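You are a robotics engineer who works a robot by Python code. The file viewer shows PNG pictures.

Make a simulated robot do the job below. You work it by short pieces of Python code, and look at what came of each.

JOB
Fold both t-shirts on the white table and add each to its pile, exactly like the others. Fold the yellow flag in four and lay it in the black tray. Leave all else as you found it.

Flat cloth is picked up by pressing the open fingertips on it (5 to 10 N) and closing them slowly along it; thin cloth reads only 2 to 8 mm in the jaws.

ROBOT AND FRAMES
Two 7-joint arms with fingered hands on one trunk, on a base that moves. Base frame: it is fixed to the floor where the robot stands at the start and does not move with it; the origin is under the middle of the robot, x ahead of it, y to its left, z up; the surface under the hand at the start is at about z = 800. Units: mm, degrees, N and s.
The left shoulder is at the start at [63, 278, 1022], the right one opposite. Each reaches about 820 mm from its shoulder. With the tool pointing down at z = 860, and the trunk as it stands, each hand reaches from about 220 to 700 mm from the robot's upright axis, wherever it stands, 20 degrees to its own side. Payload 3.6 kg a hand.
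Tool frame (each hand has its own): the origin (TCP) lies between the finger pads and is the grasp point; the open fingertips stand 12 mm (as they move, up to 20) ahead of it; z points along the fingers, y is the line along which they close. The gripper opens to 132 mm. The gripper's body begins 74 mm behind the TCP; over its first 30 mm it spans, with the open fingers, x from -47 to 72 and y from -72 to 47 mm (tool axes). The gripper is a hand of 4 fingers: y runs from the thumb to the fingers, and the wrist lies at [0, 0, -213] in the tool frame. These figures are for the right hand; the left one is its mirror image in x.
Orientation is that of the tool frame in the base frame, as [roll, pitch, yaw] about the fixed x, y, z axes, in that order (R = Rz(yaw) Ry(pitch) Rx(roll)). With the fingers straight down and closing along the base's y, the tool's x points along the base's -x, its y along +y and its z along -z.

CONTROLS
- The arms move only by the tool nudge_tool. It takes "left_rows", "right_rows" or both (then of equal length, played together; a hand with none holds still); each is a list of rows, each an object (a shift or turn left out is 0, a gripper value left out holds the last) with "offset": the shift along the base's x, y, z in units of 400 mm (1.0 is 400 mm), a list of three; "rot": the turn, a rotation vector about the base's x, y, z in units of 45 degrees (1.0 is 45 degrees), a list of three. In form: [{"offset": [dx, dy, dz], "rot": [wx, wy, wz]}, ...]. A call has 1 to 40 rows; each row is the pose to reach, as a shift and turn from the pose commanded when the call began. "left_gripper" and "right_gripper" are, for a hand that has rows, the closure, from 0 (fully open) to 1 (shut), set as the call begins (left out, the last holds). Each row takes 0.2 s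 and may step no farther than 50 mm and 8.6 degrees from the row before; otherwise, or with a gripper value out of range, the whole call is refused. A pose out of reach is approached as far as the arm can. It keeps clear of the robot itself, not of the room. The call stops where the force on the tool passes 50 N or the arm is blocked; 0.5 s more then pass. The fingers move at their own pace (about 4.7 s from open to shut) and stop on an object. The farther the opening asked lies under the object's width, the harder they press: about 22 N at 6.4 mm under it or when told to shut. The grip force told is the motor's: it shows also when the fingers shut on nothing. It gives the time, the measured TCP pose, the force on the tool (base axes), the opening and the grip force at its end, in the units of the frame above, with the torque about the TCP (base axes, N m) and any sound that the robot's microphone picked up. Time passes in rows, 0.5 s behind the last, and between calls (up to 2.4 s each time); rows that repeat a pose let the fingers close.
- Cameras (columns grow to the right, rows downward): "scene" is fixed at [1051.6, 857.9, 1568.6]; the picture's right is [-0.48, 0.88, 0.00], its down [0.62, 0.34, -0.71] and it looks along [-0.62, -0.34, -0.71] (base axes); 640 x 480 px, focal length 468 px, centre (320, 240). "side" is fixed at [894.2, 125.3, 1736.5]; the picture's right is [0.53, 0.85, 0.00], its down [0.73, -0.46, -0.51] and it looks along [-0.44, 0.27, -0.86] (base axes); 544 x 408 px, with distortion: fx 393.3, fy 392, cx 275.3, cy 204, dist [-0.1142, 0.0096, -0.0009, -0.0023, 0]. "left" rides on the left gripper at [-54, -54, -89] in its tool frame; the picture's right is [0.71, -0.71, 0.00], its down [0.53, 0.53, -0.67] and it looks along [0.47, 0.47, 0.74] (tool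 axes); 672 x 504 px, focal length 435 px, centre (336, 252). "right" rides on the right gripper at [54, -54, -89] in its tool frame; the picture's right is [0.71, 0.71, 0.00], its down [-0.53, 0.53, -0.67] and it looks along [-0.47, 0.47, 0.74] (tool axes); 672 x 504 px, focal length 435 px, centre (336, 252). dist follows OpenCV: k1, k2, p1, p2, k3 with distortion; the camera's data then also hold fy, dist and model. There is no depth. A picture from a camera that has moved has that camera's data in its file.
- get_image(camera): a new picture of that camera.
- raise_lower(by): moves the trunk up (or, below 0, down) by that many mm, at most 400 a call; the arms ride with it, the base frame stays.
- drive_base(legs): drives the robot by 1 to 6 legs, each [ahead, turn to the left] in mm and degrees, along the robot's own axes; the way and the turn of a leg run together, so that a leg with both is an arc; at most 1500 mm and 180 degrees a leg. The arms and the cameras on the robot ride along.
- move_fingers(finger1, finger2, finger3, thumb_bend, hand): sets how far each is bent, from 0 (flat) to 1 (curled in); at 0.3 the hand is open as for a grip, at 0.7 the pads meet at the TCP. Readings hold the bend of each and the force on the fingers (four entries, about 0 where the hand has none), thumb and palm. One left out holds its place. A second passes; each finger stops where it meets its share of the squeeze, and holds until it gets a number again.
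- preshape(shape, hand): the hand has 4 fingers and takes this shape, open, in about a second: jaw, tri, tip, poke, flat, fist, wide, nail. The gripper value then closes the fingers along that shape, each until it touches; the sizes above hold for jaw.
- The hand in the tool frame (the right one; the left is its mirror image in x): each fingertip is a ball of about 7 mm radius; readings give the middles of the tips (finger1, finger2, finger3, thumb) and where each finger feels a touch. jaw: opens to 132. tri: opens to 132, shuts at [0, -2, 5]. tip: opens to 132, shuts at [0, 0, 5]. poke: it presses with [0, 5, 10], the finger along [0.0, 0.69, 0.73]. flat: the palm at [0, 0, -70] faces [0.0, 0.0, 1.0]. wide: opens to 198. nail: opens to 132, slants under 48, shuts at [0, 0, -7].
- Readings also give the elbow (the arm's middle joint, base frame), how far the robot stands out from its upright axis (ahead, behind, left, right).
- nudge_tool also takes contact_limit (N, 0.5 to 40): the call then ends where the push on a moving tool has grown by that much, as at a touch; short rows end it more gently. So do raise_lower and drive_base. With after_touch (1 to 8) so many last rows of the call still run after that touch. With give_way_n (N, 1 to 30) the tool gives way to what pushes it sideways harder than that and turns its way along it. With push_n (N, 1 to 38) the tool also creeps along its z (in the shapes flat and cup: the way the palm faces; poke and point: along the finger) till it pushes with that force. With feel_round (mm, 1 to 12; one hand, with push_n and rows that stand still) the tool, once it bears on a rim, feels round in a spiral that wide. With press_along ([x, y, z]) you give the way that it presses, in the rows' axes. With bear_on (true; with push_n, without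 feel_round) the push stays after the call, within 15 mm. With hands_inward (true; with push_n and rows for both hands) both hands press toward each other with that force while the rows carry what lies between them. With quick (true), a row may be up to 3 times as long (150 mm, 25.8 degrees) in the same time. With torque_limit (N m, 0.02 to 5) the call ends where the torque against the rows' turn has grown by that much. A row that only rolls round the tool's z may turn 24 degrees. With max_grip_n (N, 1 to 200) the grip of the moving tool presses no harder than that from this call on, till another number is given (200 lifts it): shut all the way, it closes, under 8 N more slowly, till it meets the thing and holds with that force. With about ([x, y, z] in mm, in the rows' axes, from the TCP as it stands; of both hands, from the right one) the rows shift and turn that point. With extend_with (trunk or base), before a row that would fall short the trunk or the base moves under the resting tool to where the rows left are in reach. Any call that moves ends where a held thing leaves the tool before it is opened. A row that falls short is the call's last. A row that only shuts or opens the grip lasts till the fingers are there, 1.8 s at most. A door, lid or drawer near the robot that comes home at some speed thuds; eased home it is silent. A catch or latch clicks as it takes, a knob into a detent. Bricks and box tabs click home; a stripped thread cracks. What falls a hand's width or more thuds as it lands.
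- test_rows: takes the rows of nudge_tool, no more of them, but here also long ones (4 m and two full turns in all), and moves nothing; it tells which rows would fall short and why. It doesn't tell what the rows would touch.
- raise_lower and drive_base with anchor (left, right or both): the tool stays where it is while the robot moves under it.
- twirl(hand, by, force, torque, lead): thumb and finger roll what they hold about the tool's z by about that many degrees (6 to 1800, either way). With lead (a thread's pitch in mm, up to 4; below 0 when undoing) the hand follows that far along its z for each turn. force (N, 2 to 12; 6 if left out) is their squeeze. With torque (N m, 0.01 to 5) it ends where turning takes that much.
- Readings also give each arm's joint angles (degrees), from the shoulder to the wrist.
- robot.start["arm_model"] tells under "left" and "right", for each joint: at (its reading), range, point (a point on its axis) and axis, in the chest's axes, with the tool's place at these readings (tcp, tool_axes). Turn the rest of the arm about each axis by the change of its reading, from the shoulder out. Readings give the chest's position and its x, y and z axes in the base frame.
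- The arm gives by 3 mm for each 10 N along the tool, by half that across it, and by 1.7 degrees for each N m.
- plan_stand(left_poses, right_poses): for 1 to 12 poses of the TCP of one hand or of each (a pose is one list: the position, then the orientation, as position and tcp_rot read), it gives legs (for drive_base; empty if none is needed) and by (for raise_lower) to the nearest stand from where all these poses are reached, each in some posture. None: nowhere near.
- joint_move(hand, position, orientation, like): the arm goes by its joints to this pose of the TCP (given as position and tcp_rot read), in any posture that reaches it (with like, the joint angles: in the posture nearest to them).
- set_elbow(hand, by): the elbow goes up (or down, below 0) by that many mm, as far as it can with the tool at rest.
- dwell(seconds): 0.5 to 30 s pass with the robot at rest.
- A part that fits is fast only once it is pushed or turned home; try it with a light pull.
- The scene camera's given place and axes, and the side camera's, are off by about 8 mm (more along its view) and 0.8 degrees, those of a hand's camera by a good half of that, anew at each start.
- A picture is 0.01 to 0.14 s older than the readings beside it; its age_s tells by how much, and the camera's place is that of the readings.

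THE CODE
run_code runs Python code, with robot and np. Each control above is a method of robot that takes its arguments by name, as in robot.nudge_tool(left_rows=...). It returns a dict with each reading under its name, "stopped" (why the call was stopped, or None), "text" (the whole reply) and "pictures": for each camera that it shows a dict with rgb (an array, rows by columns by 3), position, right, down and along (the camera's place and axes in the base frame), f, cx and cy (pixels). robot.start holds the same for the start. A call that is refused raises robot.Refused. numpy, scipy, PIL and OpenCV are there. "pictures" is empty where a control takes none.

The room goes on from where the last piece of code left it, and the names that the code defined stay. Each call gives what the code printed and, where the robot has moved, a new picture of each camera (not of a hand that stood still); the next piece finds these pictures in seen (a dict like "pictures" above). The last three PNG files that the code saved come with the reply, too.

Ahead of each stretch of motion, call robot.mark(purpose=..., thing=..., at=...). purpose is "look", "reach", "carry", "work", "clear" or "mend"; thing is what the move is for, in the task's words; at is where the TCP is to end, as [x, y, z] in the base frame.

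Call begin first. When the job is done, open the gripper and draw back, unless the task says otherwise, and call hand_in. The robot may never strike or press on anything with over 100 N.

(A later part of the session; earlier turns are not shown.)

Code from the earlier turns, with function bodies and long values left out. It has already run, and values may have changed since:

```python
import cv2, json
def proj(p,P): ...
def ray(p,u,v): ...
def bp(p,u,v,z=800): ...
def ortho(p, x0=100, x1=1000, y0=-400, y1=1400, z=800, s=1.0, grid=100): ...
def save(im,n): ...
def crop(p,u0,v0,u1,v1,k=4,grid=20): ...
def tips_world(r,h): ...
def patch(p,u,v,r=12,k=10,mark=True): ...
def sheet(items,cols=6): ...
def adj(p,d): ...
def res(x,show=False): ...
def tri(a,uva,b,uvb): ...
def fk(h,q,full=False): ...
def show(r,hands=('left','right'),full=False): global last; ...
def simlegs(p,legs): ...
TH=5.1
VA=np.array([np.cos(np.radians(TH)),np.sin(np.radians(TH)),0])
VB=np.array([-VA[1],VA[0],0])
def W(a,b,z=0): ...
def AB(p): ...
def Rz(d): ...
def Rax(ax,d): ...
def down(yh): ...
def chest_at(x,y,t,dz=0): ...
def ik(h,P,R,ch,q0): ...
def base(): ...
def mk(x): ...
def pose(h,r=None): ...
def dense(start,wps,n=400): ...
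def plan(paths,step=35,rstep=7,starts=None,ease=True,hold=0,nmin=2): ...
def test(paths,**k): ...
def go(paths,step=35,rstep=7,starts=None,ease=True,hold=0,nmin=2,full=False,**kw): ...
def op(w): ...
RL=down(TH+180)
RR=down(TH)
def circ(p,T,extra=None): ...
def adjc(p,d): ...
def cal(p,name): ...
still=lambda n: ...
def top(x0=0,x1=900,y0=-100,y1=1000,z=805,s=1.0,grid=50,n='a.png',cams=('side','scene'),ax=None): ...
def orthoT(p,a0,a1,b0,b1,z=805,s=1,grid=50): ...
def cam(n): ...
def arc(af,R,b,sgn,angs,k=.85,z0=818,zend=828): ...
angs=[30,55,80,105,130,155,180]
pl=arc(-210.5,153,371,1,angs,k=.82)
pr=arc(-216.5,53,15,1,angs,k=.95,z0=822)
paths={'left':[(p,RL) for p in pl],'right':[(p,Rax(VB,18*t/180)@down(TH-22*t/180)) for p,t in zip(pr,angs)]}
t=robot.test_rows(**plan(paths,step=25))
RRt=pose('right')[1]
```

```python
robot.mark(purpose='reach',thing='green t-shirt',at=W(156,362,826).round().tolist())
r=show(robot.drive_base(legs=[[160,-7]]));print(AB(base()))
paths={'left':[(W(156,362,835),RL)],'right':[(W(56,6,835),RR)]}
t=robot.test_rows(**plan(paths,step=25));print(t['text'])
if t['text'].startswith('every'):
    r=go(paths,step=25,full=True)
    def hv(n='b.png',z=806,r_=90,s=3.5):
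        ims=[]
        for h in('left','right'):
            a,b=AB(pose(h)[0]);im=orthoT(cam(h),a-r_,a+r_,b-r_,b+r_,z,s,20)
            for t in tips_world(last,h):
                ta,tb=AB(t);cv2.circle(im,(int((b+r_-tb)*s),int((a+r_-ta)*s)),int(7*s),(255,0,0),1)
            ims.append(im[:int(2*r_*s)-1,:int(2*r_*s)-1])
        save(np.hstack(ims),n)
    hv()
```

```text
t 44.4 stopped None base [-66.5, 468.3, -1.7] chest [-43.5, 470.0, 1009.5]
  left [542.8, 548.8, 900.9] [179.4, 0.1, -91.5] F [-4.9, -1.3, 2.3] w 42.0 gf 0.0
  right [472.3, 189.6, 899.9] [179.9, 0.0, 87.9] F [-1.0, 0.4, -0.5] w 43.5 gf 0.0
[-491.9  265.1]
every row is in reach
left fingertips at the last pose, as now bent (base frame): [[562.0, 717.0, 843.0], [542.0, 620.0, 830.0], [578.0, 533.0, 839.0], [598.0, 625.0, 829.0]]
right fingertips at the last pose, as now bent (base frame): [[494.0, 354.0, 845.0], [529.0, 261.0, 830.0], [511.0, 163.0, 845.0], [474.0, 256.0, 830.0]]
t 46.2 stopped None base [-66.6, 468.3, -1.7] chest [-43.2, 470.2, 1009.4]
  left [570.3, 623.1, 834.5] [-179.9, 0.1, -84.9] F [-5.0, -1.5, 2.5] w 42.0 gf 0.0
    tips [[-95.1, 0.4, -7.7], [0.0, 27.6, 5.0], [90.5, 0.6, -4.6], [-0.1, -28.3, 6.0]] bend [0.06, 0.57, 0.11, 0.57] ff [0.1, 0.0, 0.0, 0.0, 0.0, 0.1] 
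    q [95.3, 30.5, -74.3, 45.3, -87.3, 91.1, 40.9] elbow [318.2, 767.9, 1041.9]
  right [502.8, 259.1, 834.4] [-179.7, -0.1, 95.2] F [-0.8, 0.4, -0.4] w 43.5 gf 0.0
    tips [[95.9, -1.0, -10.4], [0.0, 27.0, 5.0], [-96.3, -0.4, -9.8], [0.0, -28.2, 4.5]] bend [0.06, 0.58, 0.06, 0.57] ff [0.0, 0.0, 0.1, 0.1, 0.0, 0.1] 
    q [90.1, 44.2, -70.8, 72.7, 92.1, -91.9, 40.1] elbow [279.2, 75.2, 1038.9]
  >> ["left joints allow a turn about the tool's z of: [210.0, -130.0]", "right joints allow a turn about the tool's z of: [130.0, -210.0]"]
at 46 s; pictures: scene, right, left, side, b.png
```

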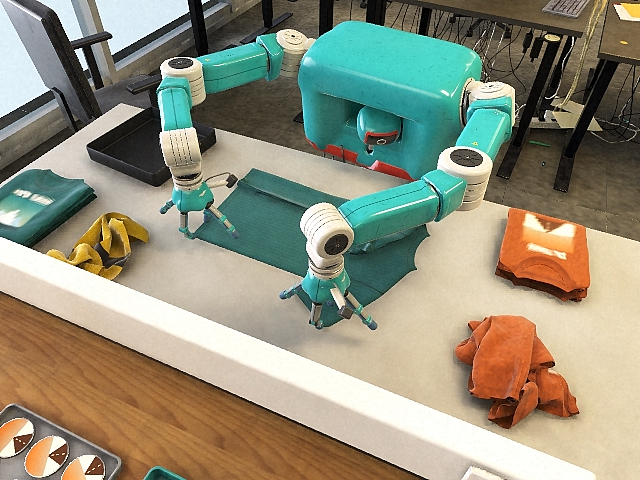

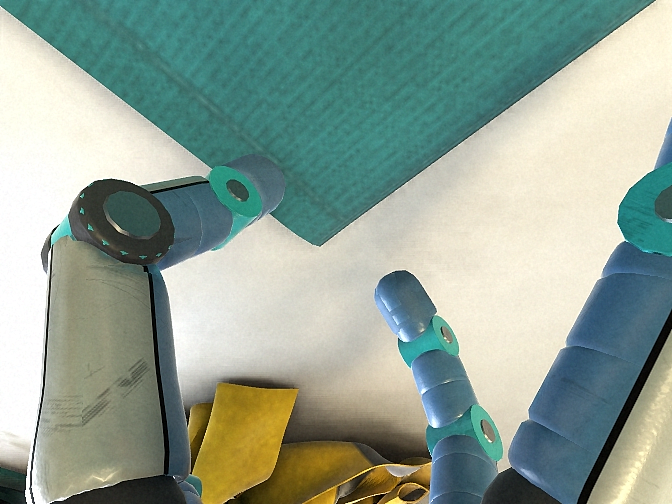

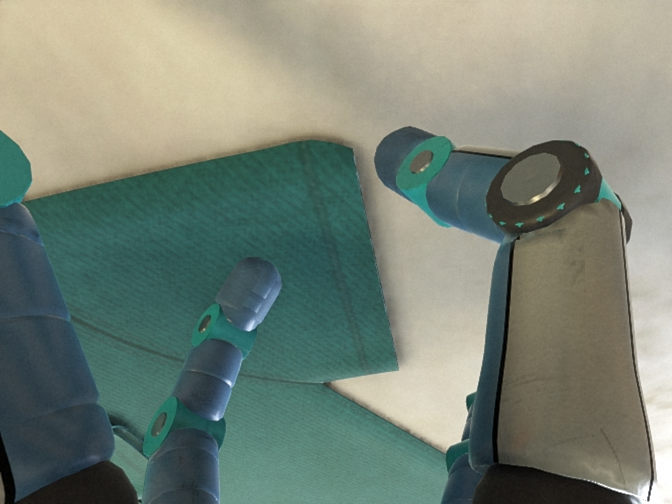

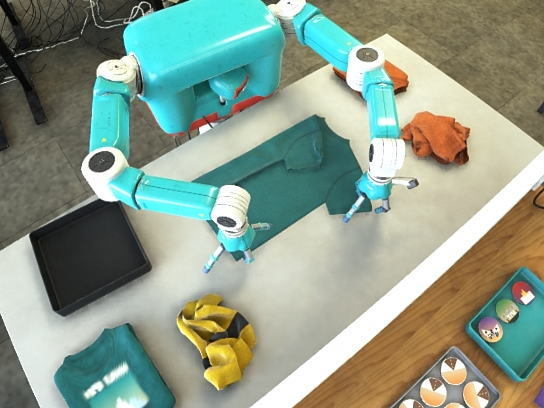

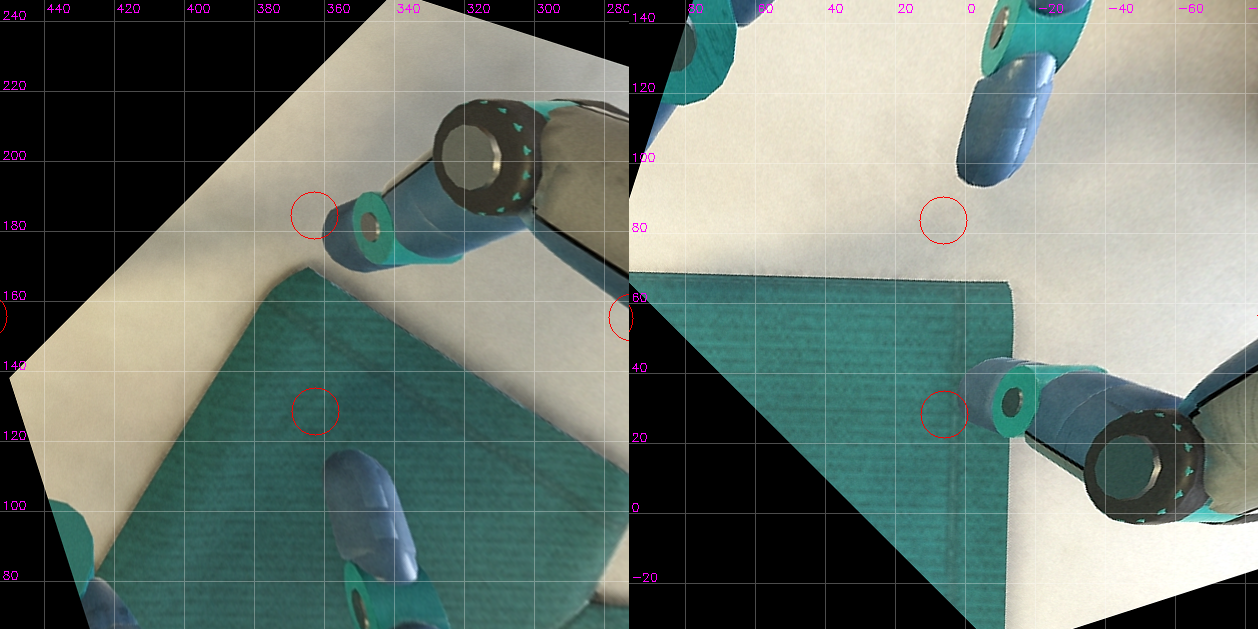

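```python
def rows_lin(d,n,hold=0):
    d=np.array(d,float);rs=[{'offset':(d*(i+1)/n/400).tolist()} for i in range(n)]
    return rs+[rs[-1]]*hold
r=go({'left':[(W(156,363,819),RL)],'right':[(W(56,6,819),RR)]},step=10)
r=show(robot.nudge_tool(left_rows=still(4),right_rows=still(4),push_n=8))
robot.mark(purpose='work',thing='green t-shirt',at=W(138,363,815).round().tolist())
r=show(robot.nudge_tool(left_rows=rows_lin(-18*VA,7,2),right_rows=rows_lin(-18*VA,7,2),left_gripper=1,right_gripper=1),full=True)
top(-380,220,-100,600,s=1.1)
for h in('left','right'): print(h,AB(pose(h)[0]))
```

```text
t 47.2 stopped None base [-66.6, 468.3, -1.7] chest [-43.2, 470.2, 1009.4]
  left [570.4, 622.8, 819.3] [-179.9, 0.1, -84.8] F [-5.2, -1.4, 2.5] w 42.0 gf 0.0
  right [501.3, 259.0, 819.2] [179.6, 0.1, 95.1] F [-0.9, 0.6, -0.2] w 43.5 gf 0.1
  >> ["left joints allow a turn about the tool's z of: [210.0, -130.0]", "right joints allow a turn about the tool's z of: [130.0, -210.0]"]
t 48.4 stopped None base [-66.6, 468.3, -1.7] chest [-44.2, 470.2, 1009.4]
  left [569.3, 622.9, 814.3] [-179.9, 0.1, -84.8] F [-5.6, -1.1, 5.3] w 42.0 gf 0.1
  right [501.5, 258.7, 815.3] [179.9, 0.1, 95.1] F [-2.7, 0.1, 8.9] w 42.9 gf 0.0
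t 50.7 stopped None base [-66.6, 468.3, -1.7] chest [-44.3, 470.3, 1009.3]
  left [551.6, 621.2, 815.8] [-179.9, 0.0, -84.8] F [-4.8, -1.6, 6.2] w 0.0 gf 22.1
    tips [[-92.0, 0.2, -5.6], [-0.9, 7.4, 6.2], [90.5, 0.6, -4.6], [-0.1, -2.9, 5.6]] bend [0.1, 0.69, 0.11, 0.7] ff [0.0, 0.0, 0.0, 0.0, 0.0, 0.0] 
    q [92.6, 33.9, -74.6, 55.0, -87.8, 89.1, 46.6] elbow [316.1, 789.9, 1033.0]
  right [485.9, 258.3, 818.2] [178.8, -0.1, 95.1] F [0.8, 0.7, 12.6] w 0.0 gf 22.4
    tips [[95.0, -0.3, -7.5], [0.5, 4.6, 8.9], [-94.1, -0.7, -7.0], [0.0, -6.6, 6.7]] bend [0.07, 0.68, 0.08, 0.7] ff [0.1, 8.0, 0.1, 0.1, 0.1, 0.0] 
    q [87.4, 46.9, -70.5, 80.1, 90.1, -89.5, 44.3] elbow [272.1, 58.0, 1029.8]
left [137.4 362.4]
right [39.7  6.8]
at 51 s; pictures: scene, right, left, side, a.png
```

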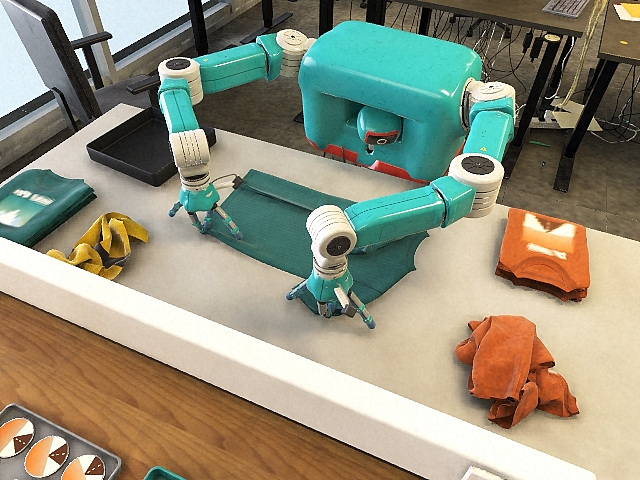

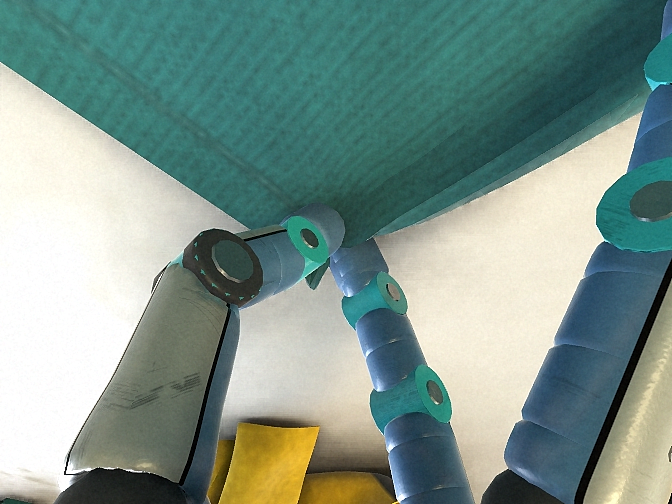

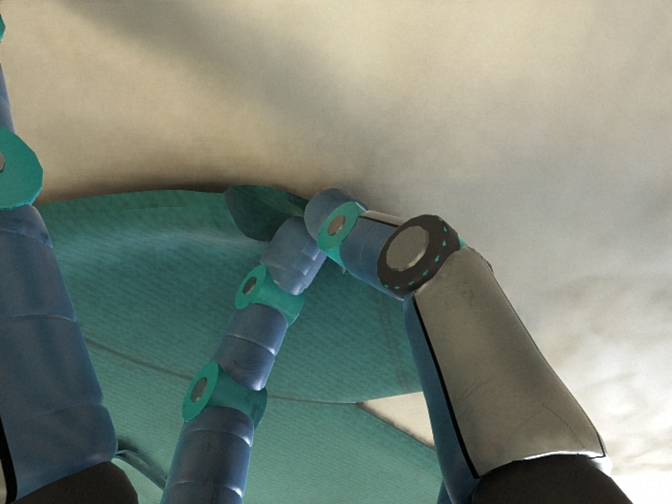

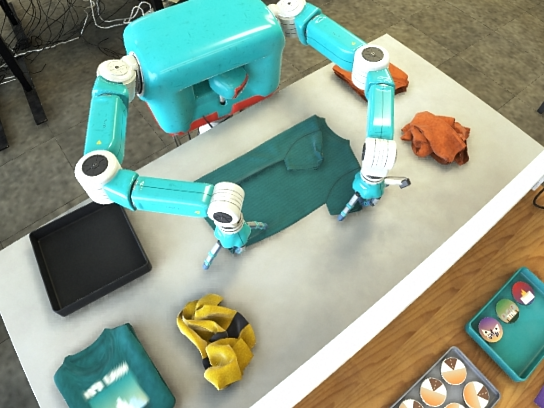

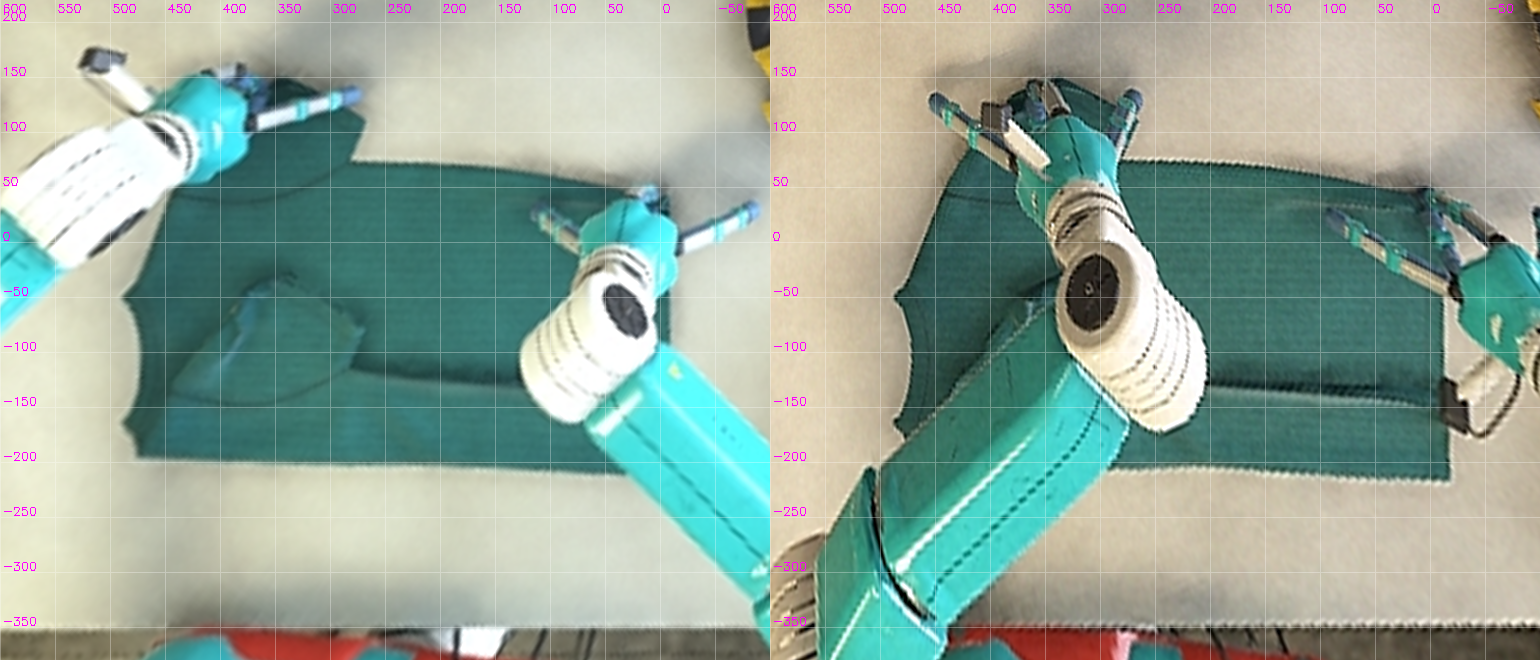

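```python
angs=[20,50,80,105,130,155,180]
pl=arc(7,130,362,-1,angs,k=.85,zend=830);pr=arc(-14,54,6,-1,angs,k=.95,z0=822)
paths={'left':[(p,Rax(VB,-15*t/180)@RL) for p,t in zip(pl,angs)],'right':[(p,Rax(VB,-25*t/180)@down(TH+15*t/180)) for p,t in zip(pr,angs)]}
t=robot.test_rows(**plan(paths,step=25));print(t['text'])
if t['text'].startswith('every'):
    robot.mark(purpose='work',thing='green t-shirt',at=pl[-1].round().tolist())
    r=go(paths,step=25,full=True)
    top(-320,100,-100,600,s=1.3,ax='v')
```

```text
every row is in reach
left fingertips at the last pose, as now bent (base frame): [[285.0, 684.0, 829.0], [288.0, 597.0, 820.0], [300.0, 513.0, 829.0], [297.0, 598.0, 823.0]]
right fingertips at the last pose, as now bent (base frame): [[346.0, 332.0, 815.0], [384.0, 249.0, 814.0], [403.0, 162.0, 835.0], [374.0, 245.0, 813.0]]
t 54.7 stopped None base [-66.6, 468.3, -1.7] chest [-43.2, 470.1, 1007.6]
  left [292.2, 597.0, 827.8] [-165.3, 0.0, -85.0] F [-5.6, -0.6, 2.7] w 0.0 gf 22.0
    tips [[-83.8, 0.7, 0.6], [-0.9, 7.4, 6.2], [80.3, 0.1, 2.6], [-0.1, -2.9, 5.6]] bend [0.18, 0.69, 0.21, 0.7] ff [0.0, 0.0, 0.0, 0.1, 0.0, 0.0] 
    q [93.6, 51.7, -75.4, 136.5, -99.6, 89.3, 111.8] elbow [288.0, 876.0, 1064.1]
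  right [376.6, 247.3, 821.7] [156.7, 6.1, 108.6] F [-0.3, 0.6, 2.3] w 0.0 gf 21.7
    tips [[75.6, 0.5, 3.8], [-0.7, 6.3, 10.0], [-75.0, -0.1, 4.2], [-0.2, -4.3, 4.7]] bend [0.27, 0.68, 0.27, 0.7] ff [0.0, 0.1, 0.0, 0.0, 0.0, 0.1] 
    q [81.3, 67.7, -70.5, 130.6, 67.6, -79.2, 62.0] elbow [204.0, -35.0, 1041.1]
  >> ["left joints allow a turn about the tool's z of: [280.0, -60.0]", "right joints allow a turn about the tool's z of: [130.0, -240.0]"]
at 55 s; pictures: scene, right, left, side, a.png
```

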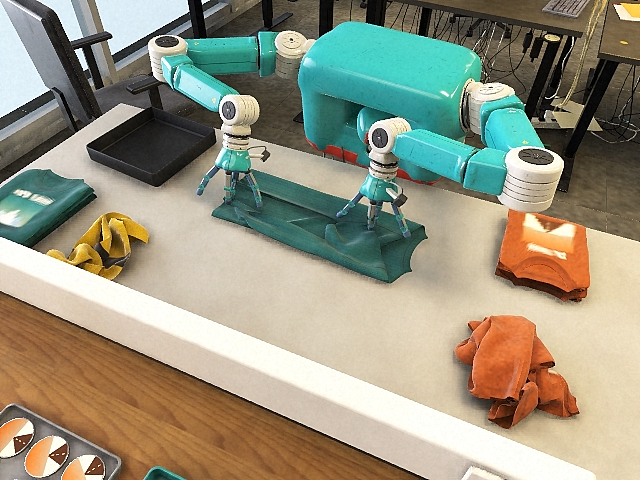

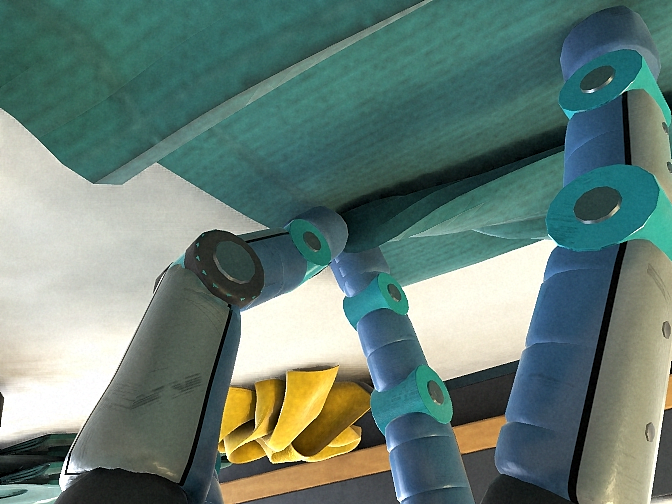

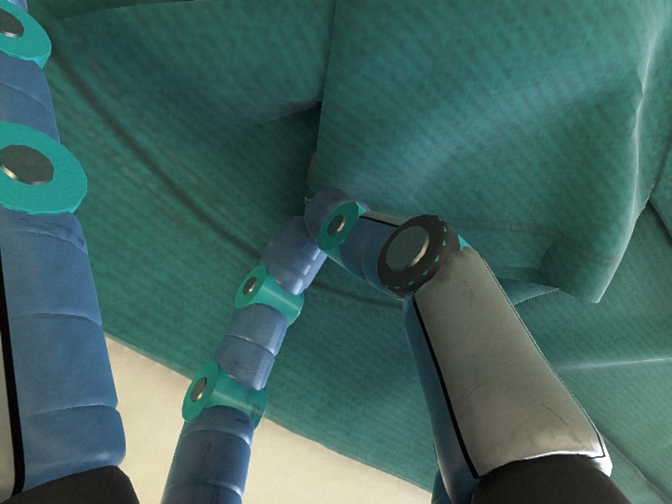

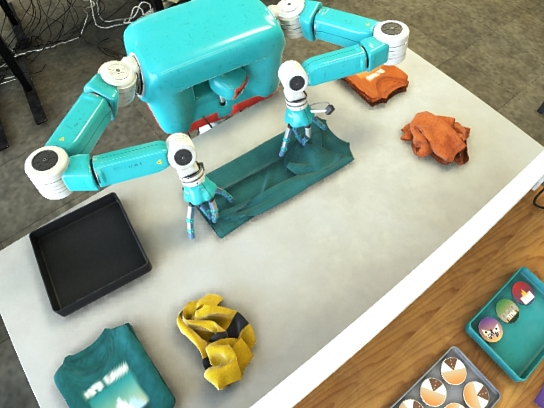

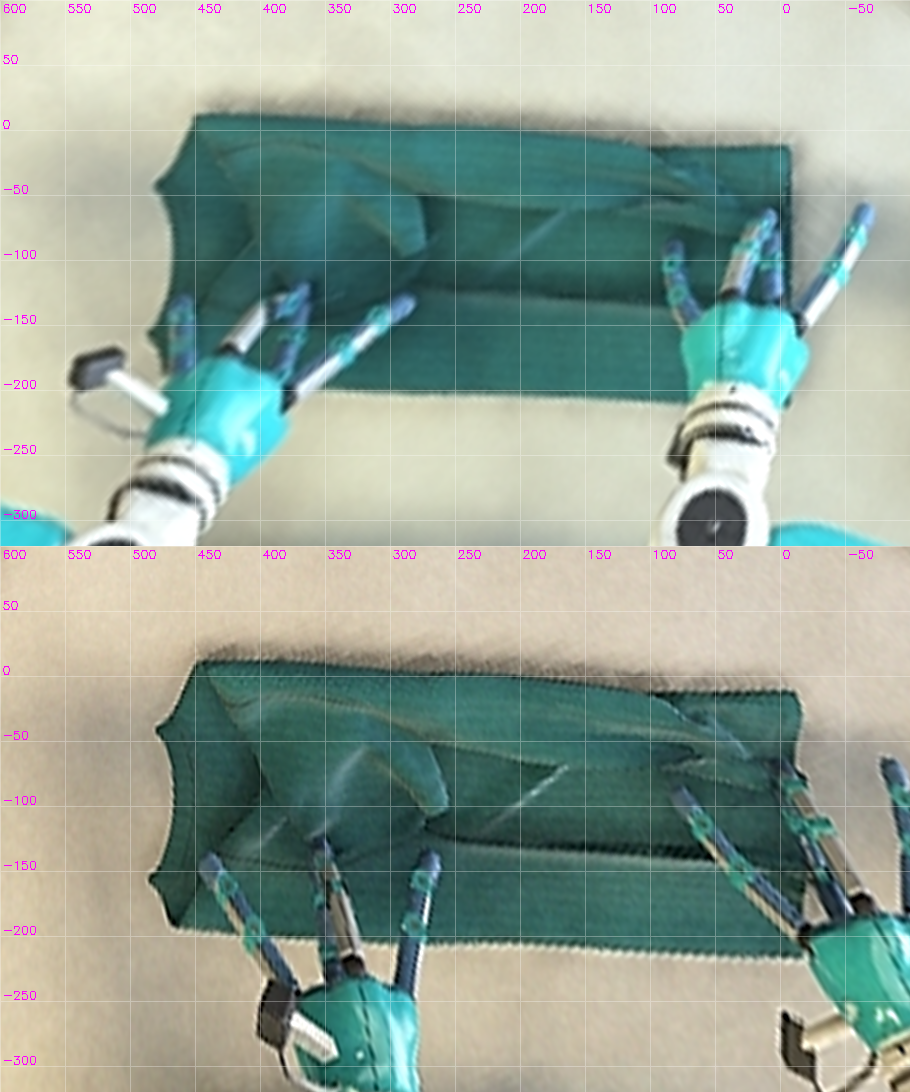

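```python
def zoom(n,a0,a1,b0,b1,k=4,z=810):
    p=cam(n);uv=proj(p,np.array([W(a,b,z) for a in(a0,a1) for b in(b0,b1)]))
    H,Wd=p['rgb'].shape[:2]
    u0,v0=np.maximum(uv.min(0),0).astype(int);u1,v1=np.minimum(uv.max(0),[Wd,H]).astype(int)
    return crop(p,u0,v0,u1,v1,k)
def gam(im,g=.7): return (255*(im/255.)**g).astype(np.uint8)
save(gam(zoom('scene',-230,40,-30,510,5)),'a.png');save(gam(zoom('side',-230,40,-30,510,6)),'b.png')
```

```text
at 55 s; pictures: a.png, b.png
```

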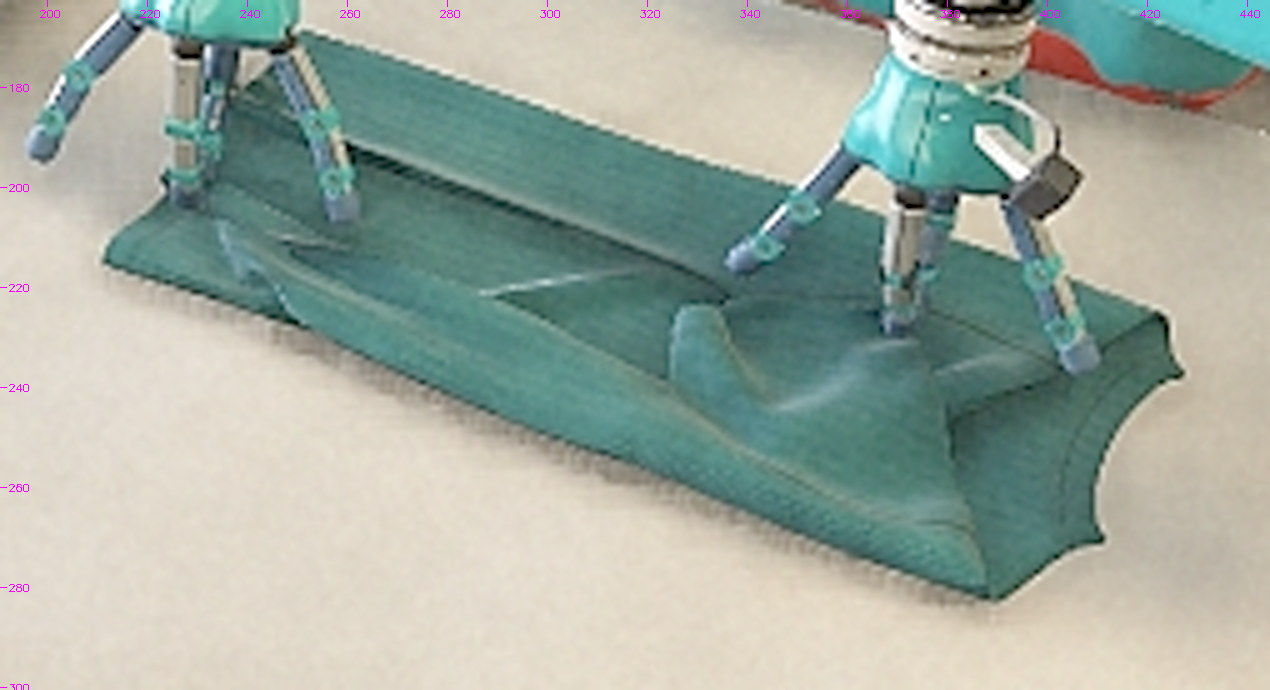

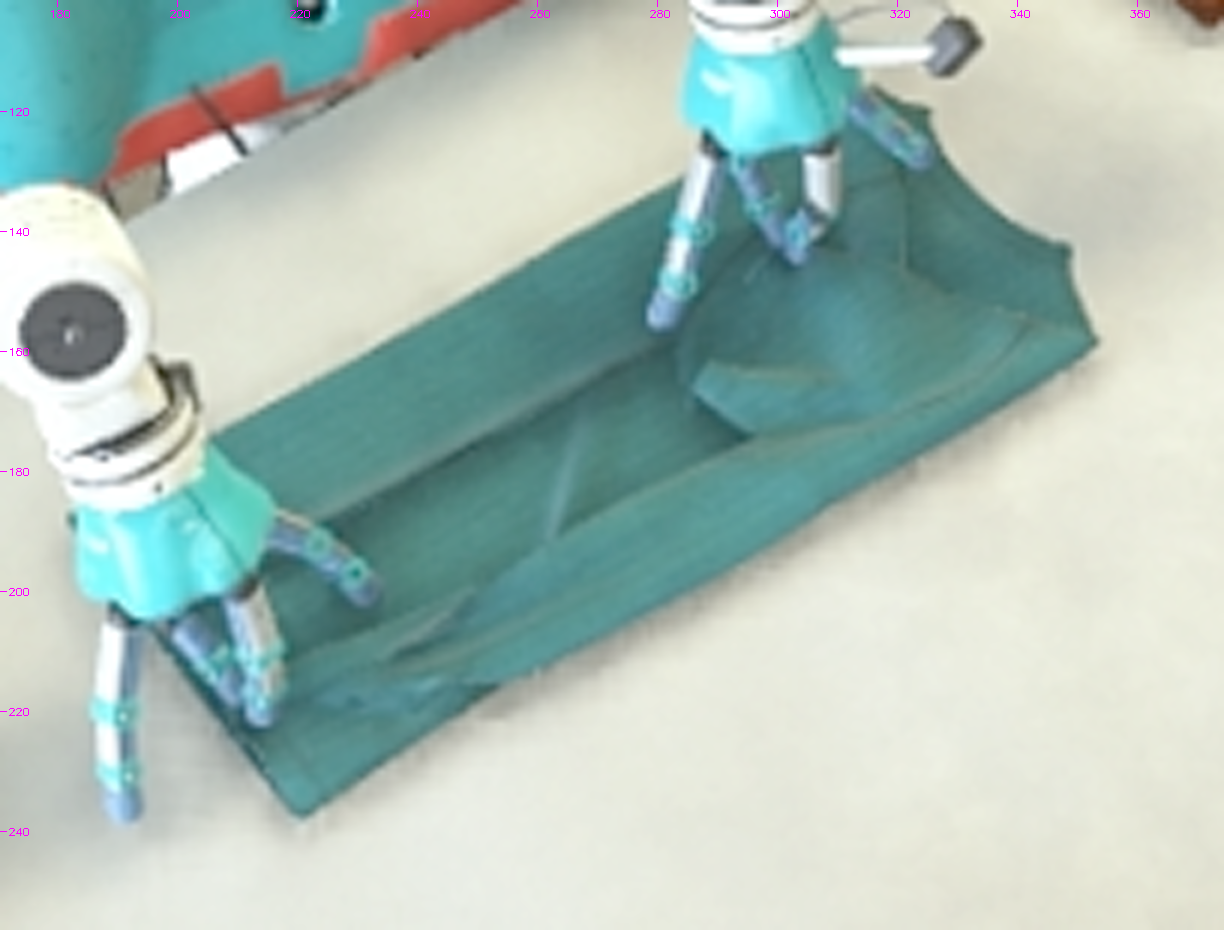

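```python
Rr=pose('right')[1]
paths={'left':[(W(-128,368,865),Rax(VB,-12)@RL),(W(-145,368,855),Rax(VB,-9)@RL),(W(-152,366,832),Rax(VB,-8)@RL)],
       'right':[(W(-62,2,850),Rr),(W(-72,2,842),Rr),(W(-76,3,830),Rr)]}
robot.mark(purpose='work',thing='green t-shirt',at=W(-152,366,832).round().tolist())
r=go(paths,step=15,full=True)
top(-320,100,-100,600,s=1.3,ax='v');save(gam(zoom('scene',-230,40,-30,510,5)),'b.png')
```

```text
t 56.6 stopped None base [-66.6, 468.3, -1.7] chest [-43.2, 470.1, 1007.5]
  left [263.6, 599.4, 831.9] [-171.7, -0.2, -85.0] F [-5.5, -1.1, 2.6] w 0.0 gf 22.3
    tips [[-83.8, 0.7, 0.6], [-0.9, 7.4, 6.2], [80.3, 0.1, 2.6], [-0.1, -2.9, 5.6]] bend [0.18, 0.7, 0.21, 0.7] ff [0.1, 0.0, 0.1, 0.0, 0.1, 0.0] 
    q [92.8, 52.6, -72.6, 138.0, -92.2, 88.7, 112.0] elbow [286.0, 880.9, 1062.9]
  right [371.2, 244.3, 828.8] [156.8, 6.3, 108.6] F [-0.8, 0.6, -0.4] w 0.0 gf 22.3
    tips [[75.6, 0.5, 3.8], [-0.7, 6.3, 10.0], [-75.0, -0.1, 4.2], [0.1, -3.2, 4.4]] bend [0.27, 0.68, 0.27, 0.7] ff [0.1, 0.1, 0.1, 0.1, 0.0, 0.0] 
    q [81.6, 68.8, -69.4, 131.9, 68.8, -80.1, 61.9] elbow [200.0, -38.9, 1044.0]
  >> ["left joints allow a turn about the tool's z of: [280.0, -60.0]", "right joints allow a turn about the tool's z of: [130.0, -240.0]"]
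at 57 s; pictures: scene, right, left, side, a.png, b.png
```

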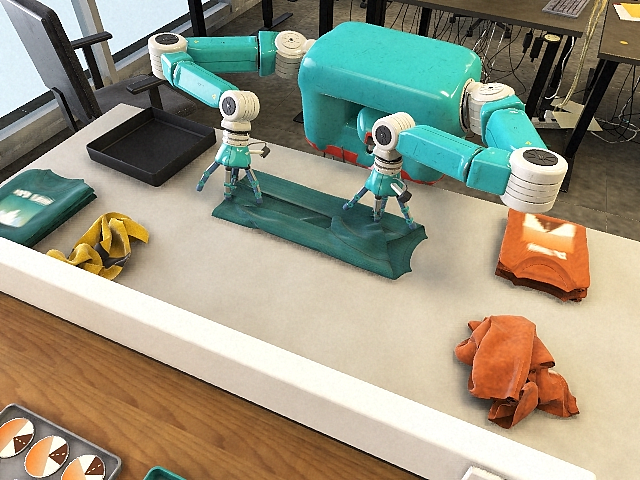

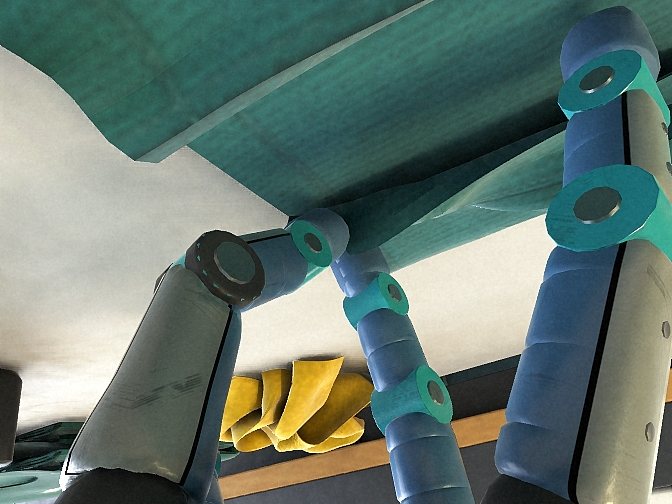

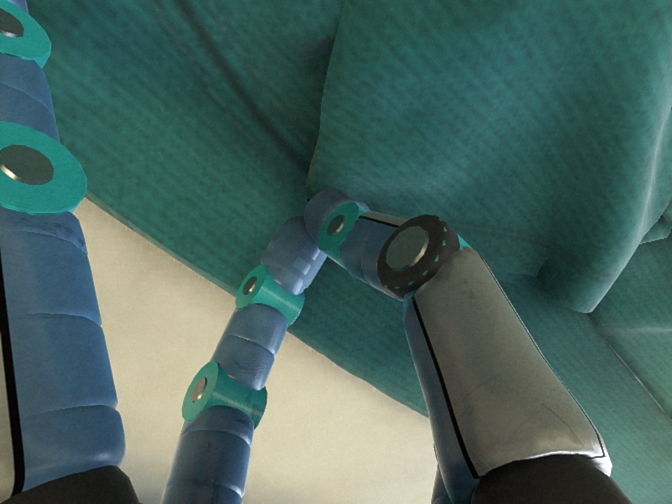

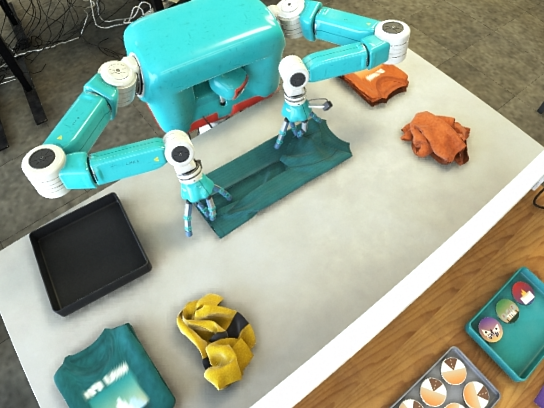

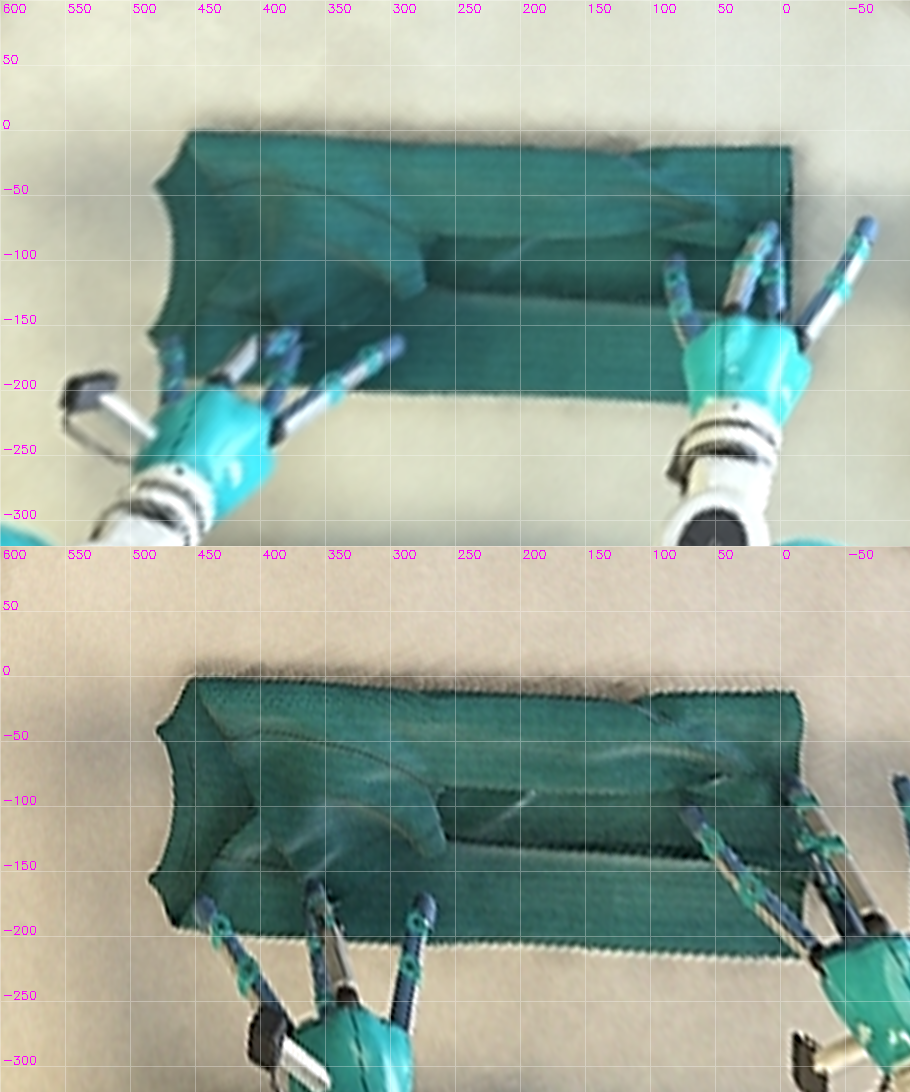

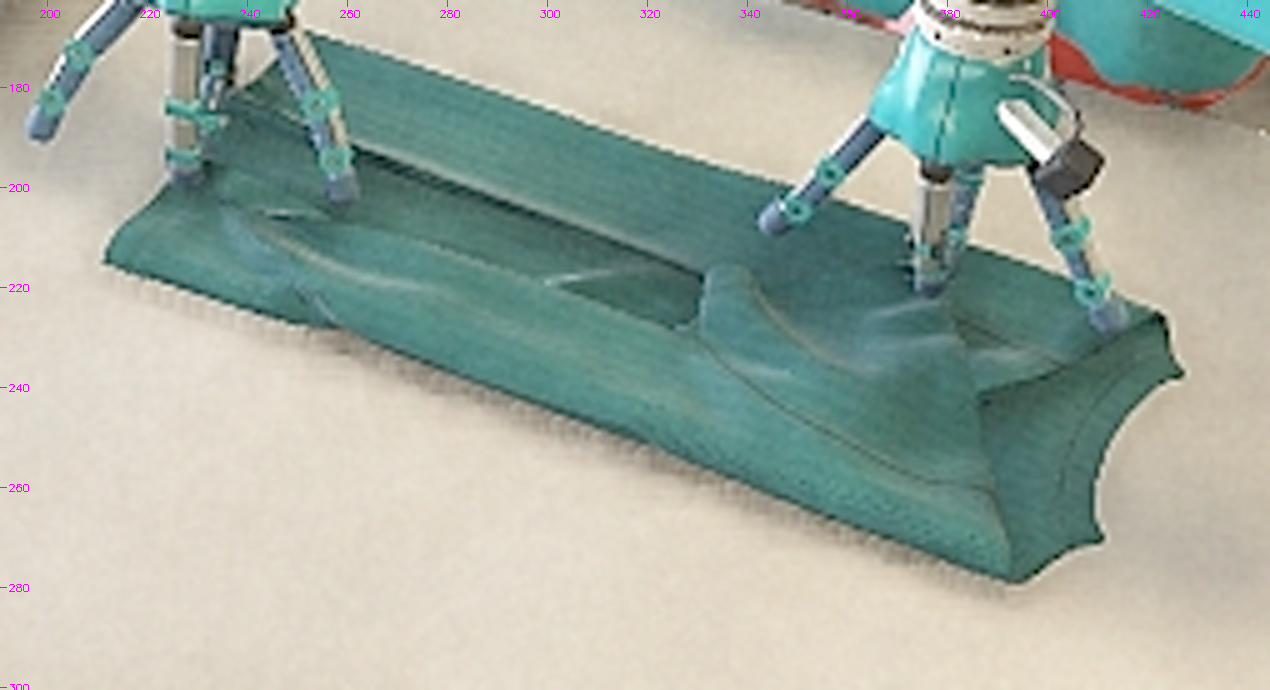

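```python
robot.mark(purpose='clear',thing='green t-shirt',at=W(-160,400,890).round().tolist())
Rl=pose('left')[1];Rr=pose('right')[1]
r=go({'left':[(W(-156,366,834),Rl),(W(-162,366,838),Rl)],'right':[(W(-82,3,831),Rr),(W(-90,3,834),Rr)]},step=4,ease=False,left_gripper=op(42),right_gripper=op(42))
r=go({'left':[(W(-166,368,865),Rl),(W(-170,400,905),down(TH+180-25))],'right':[(W(-105,3,862),Rr),(W(-95,30,915),down(TH+35))]},step=22,full=True)
top(-320,100,-100,600,s=1.3,ax='v');save(gam(zoom('scene',-230,40,-30,510,5)),'b.png')
```

```text
t 57.9 stopped None base [-66.6, 468.3, -1.7] chest [-43.1, 470.1, 1007.5]
  left [253.6, 598.3, 838.6] [-171.7, -0.2, -85.0] F [-5.5, -1.2, 2.7] w 41.7 gf 0.1
  right [357.0, 242.8, 834.2] [156.8, 6.3, 108.6] F [-1.0, 0.3, -0.7] w 41.7 gf 0.0
  >> ["left joints allow a turn about the tool's z of: [280.0, -50.0]", "right joints allow a turn about the tool's z of: [120.0, -240.0]"]
t 59.8 stopped None base [-66.6, 468.3, -1.7] chest [-43.6, 470.2, 1010.8]
  left [241.7, 631.1, 904.4] [179.7, 0.2, -109.9] F [-4.2, -1.3, 1.9] w 41.4 gf 0.0
    tips [[-89.5, -0.4, -3.9], [0.0, 27.6, 5.1], [96.2, 0.8, -8.9], [-0.5, -28.0, 5.5]] bend [0.11, 0.57, 0.05, 0.57] ff [0.0, 0.0, 0.0, 0.0, 0.0, 0.0] 
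    q [95.2, 61.7, -61.1, 136.6, -70.7, 92.8, 78.9] elbow [258.0, 918.1, 1097.0]
  right [349.9, 269.7, 915.3] [179.8, -0.1, 130.4] F [-0.8, 0.5, -0.3] w 42.0 gf 0.0
    tips [[95.7, -0.2, -8.5], [-0.6, 28.9, 4.7], [-96.1, -0.1, -8.6], [-0.1, -28.3, 4.9]] bend [0.06, 0.57, 0.06, 0.57] ff [0.0, 0.1, 0.1, 0.0, 0.1, 0.0] 
    q [94.0, 60.9, -64.2, 112.8, 103.9, -96.5, 31.6] elbow [232.8, 6.0, 1089.0]
  >> ["left joints allow a turn about the tool's z of: [250.0, -100.0]", "right joints allow a turn about the tool's z of: [140.0, -200.0]"]
at 60 s; pictures: scene, right, left, side, a.png, b.png
```

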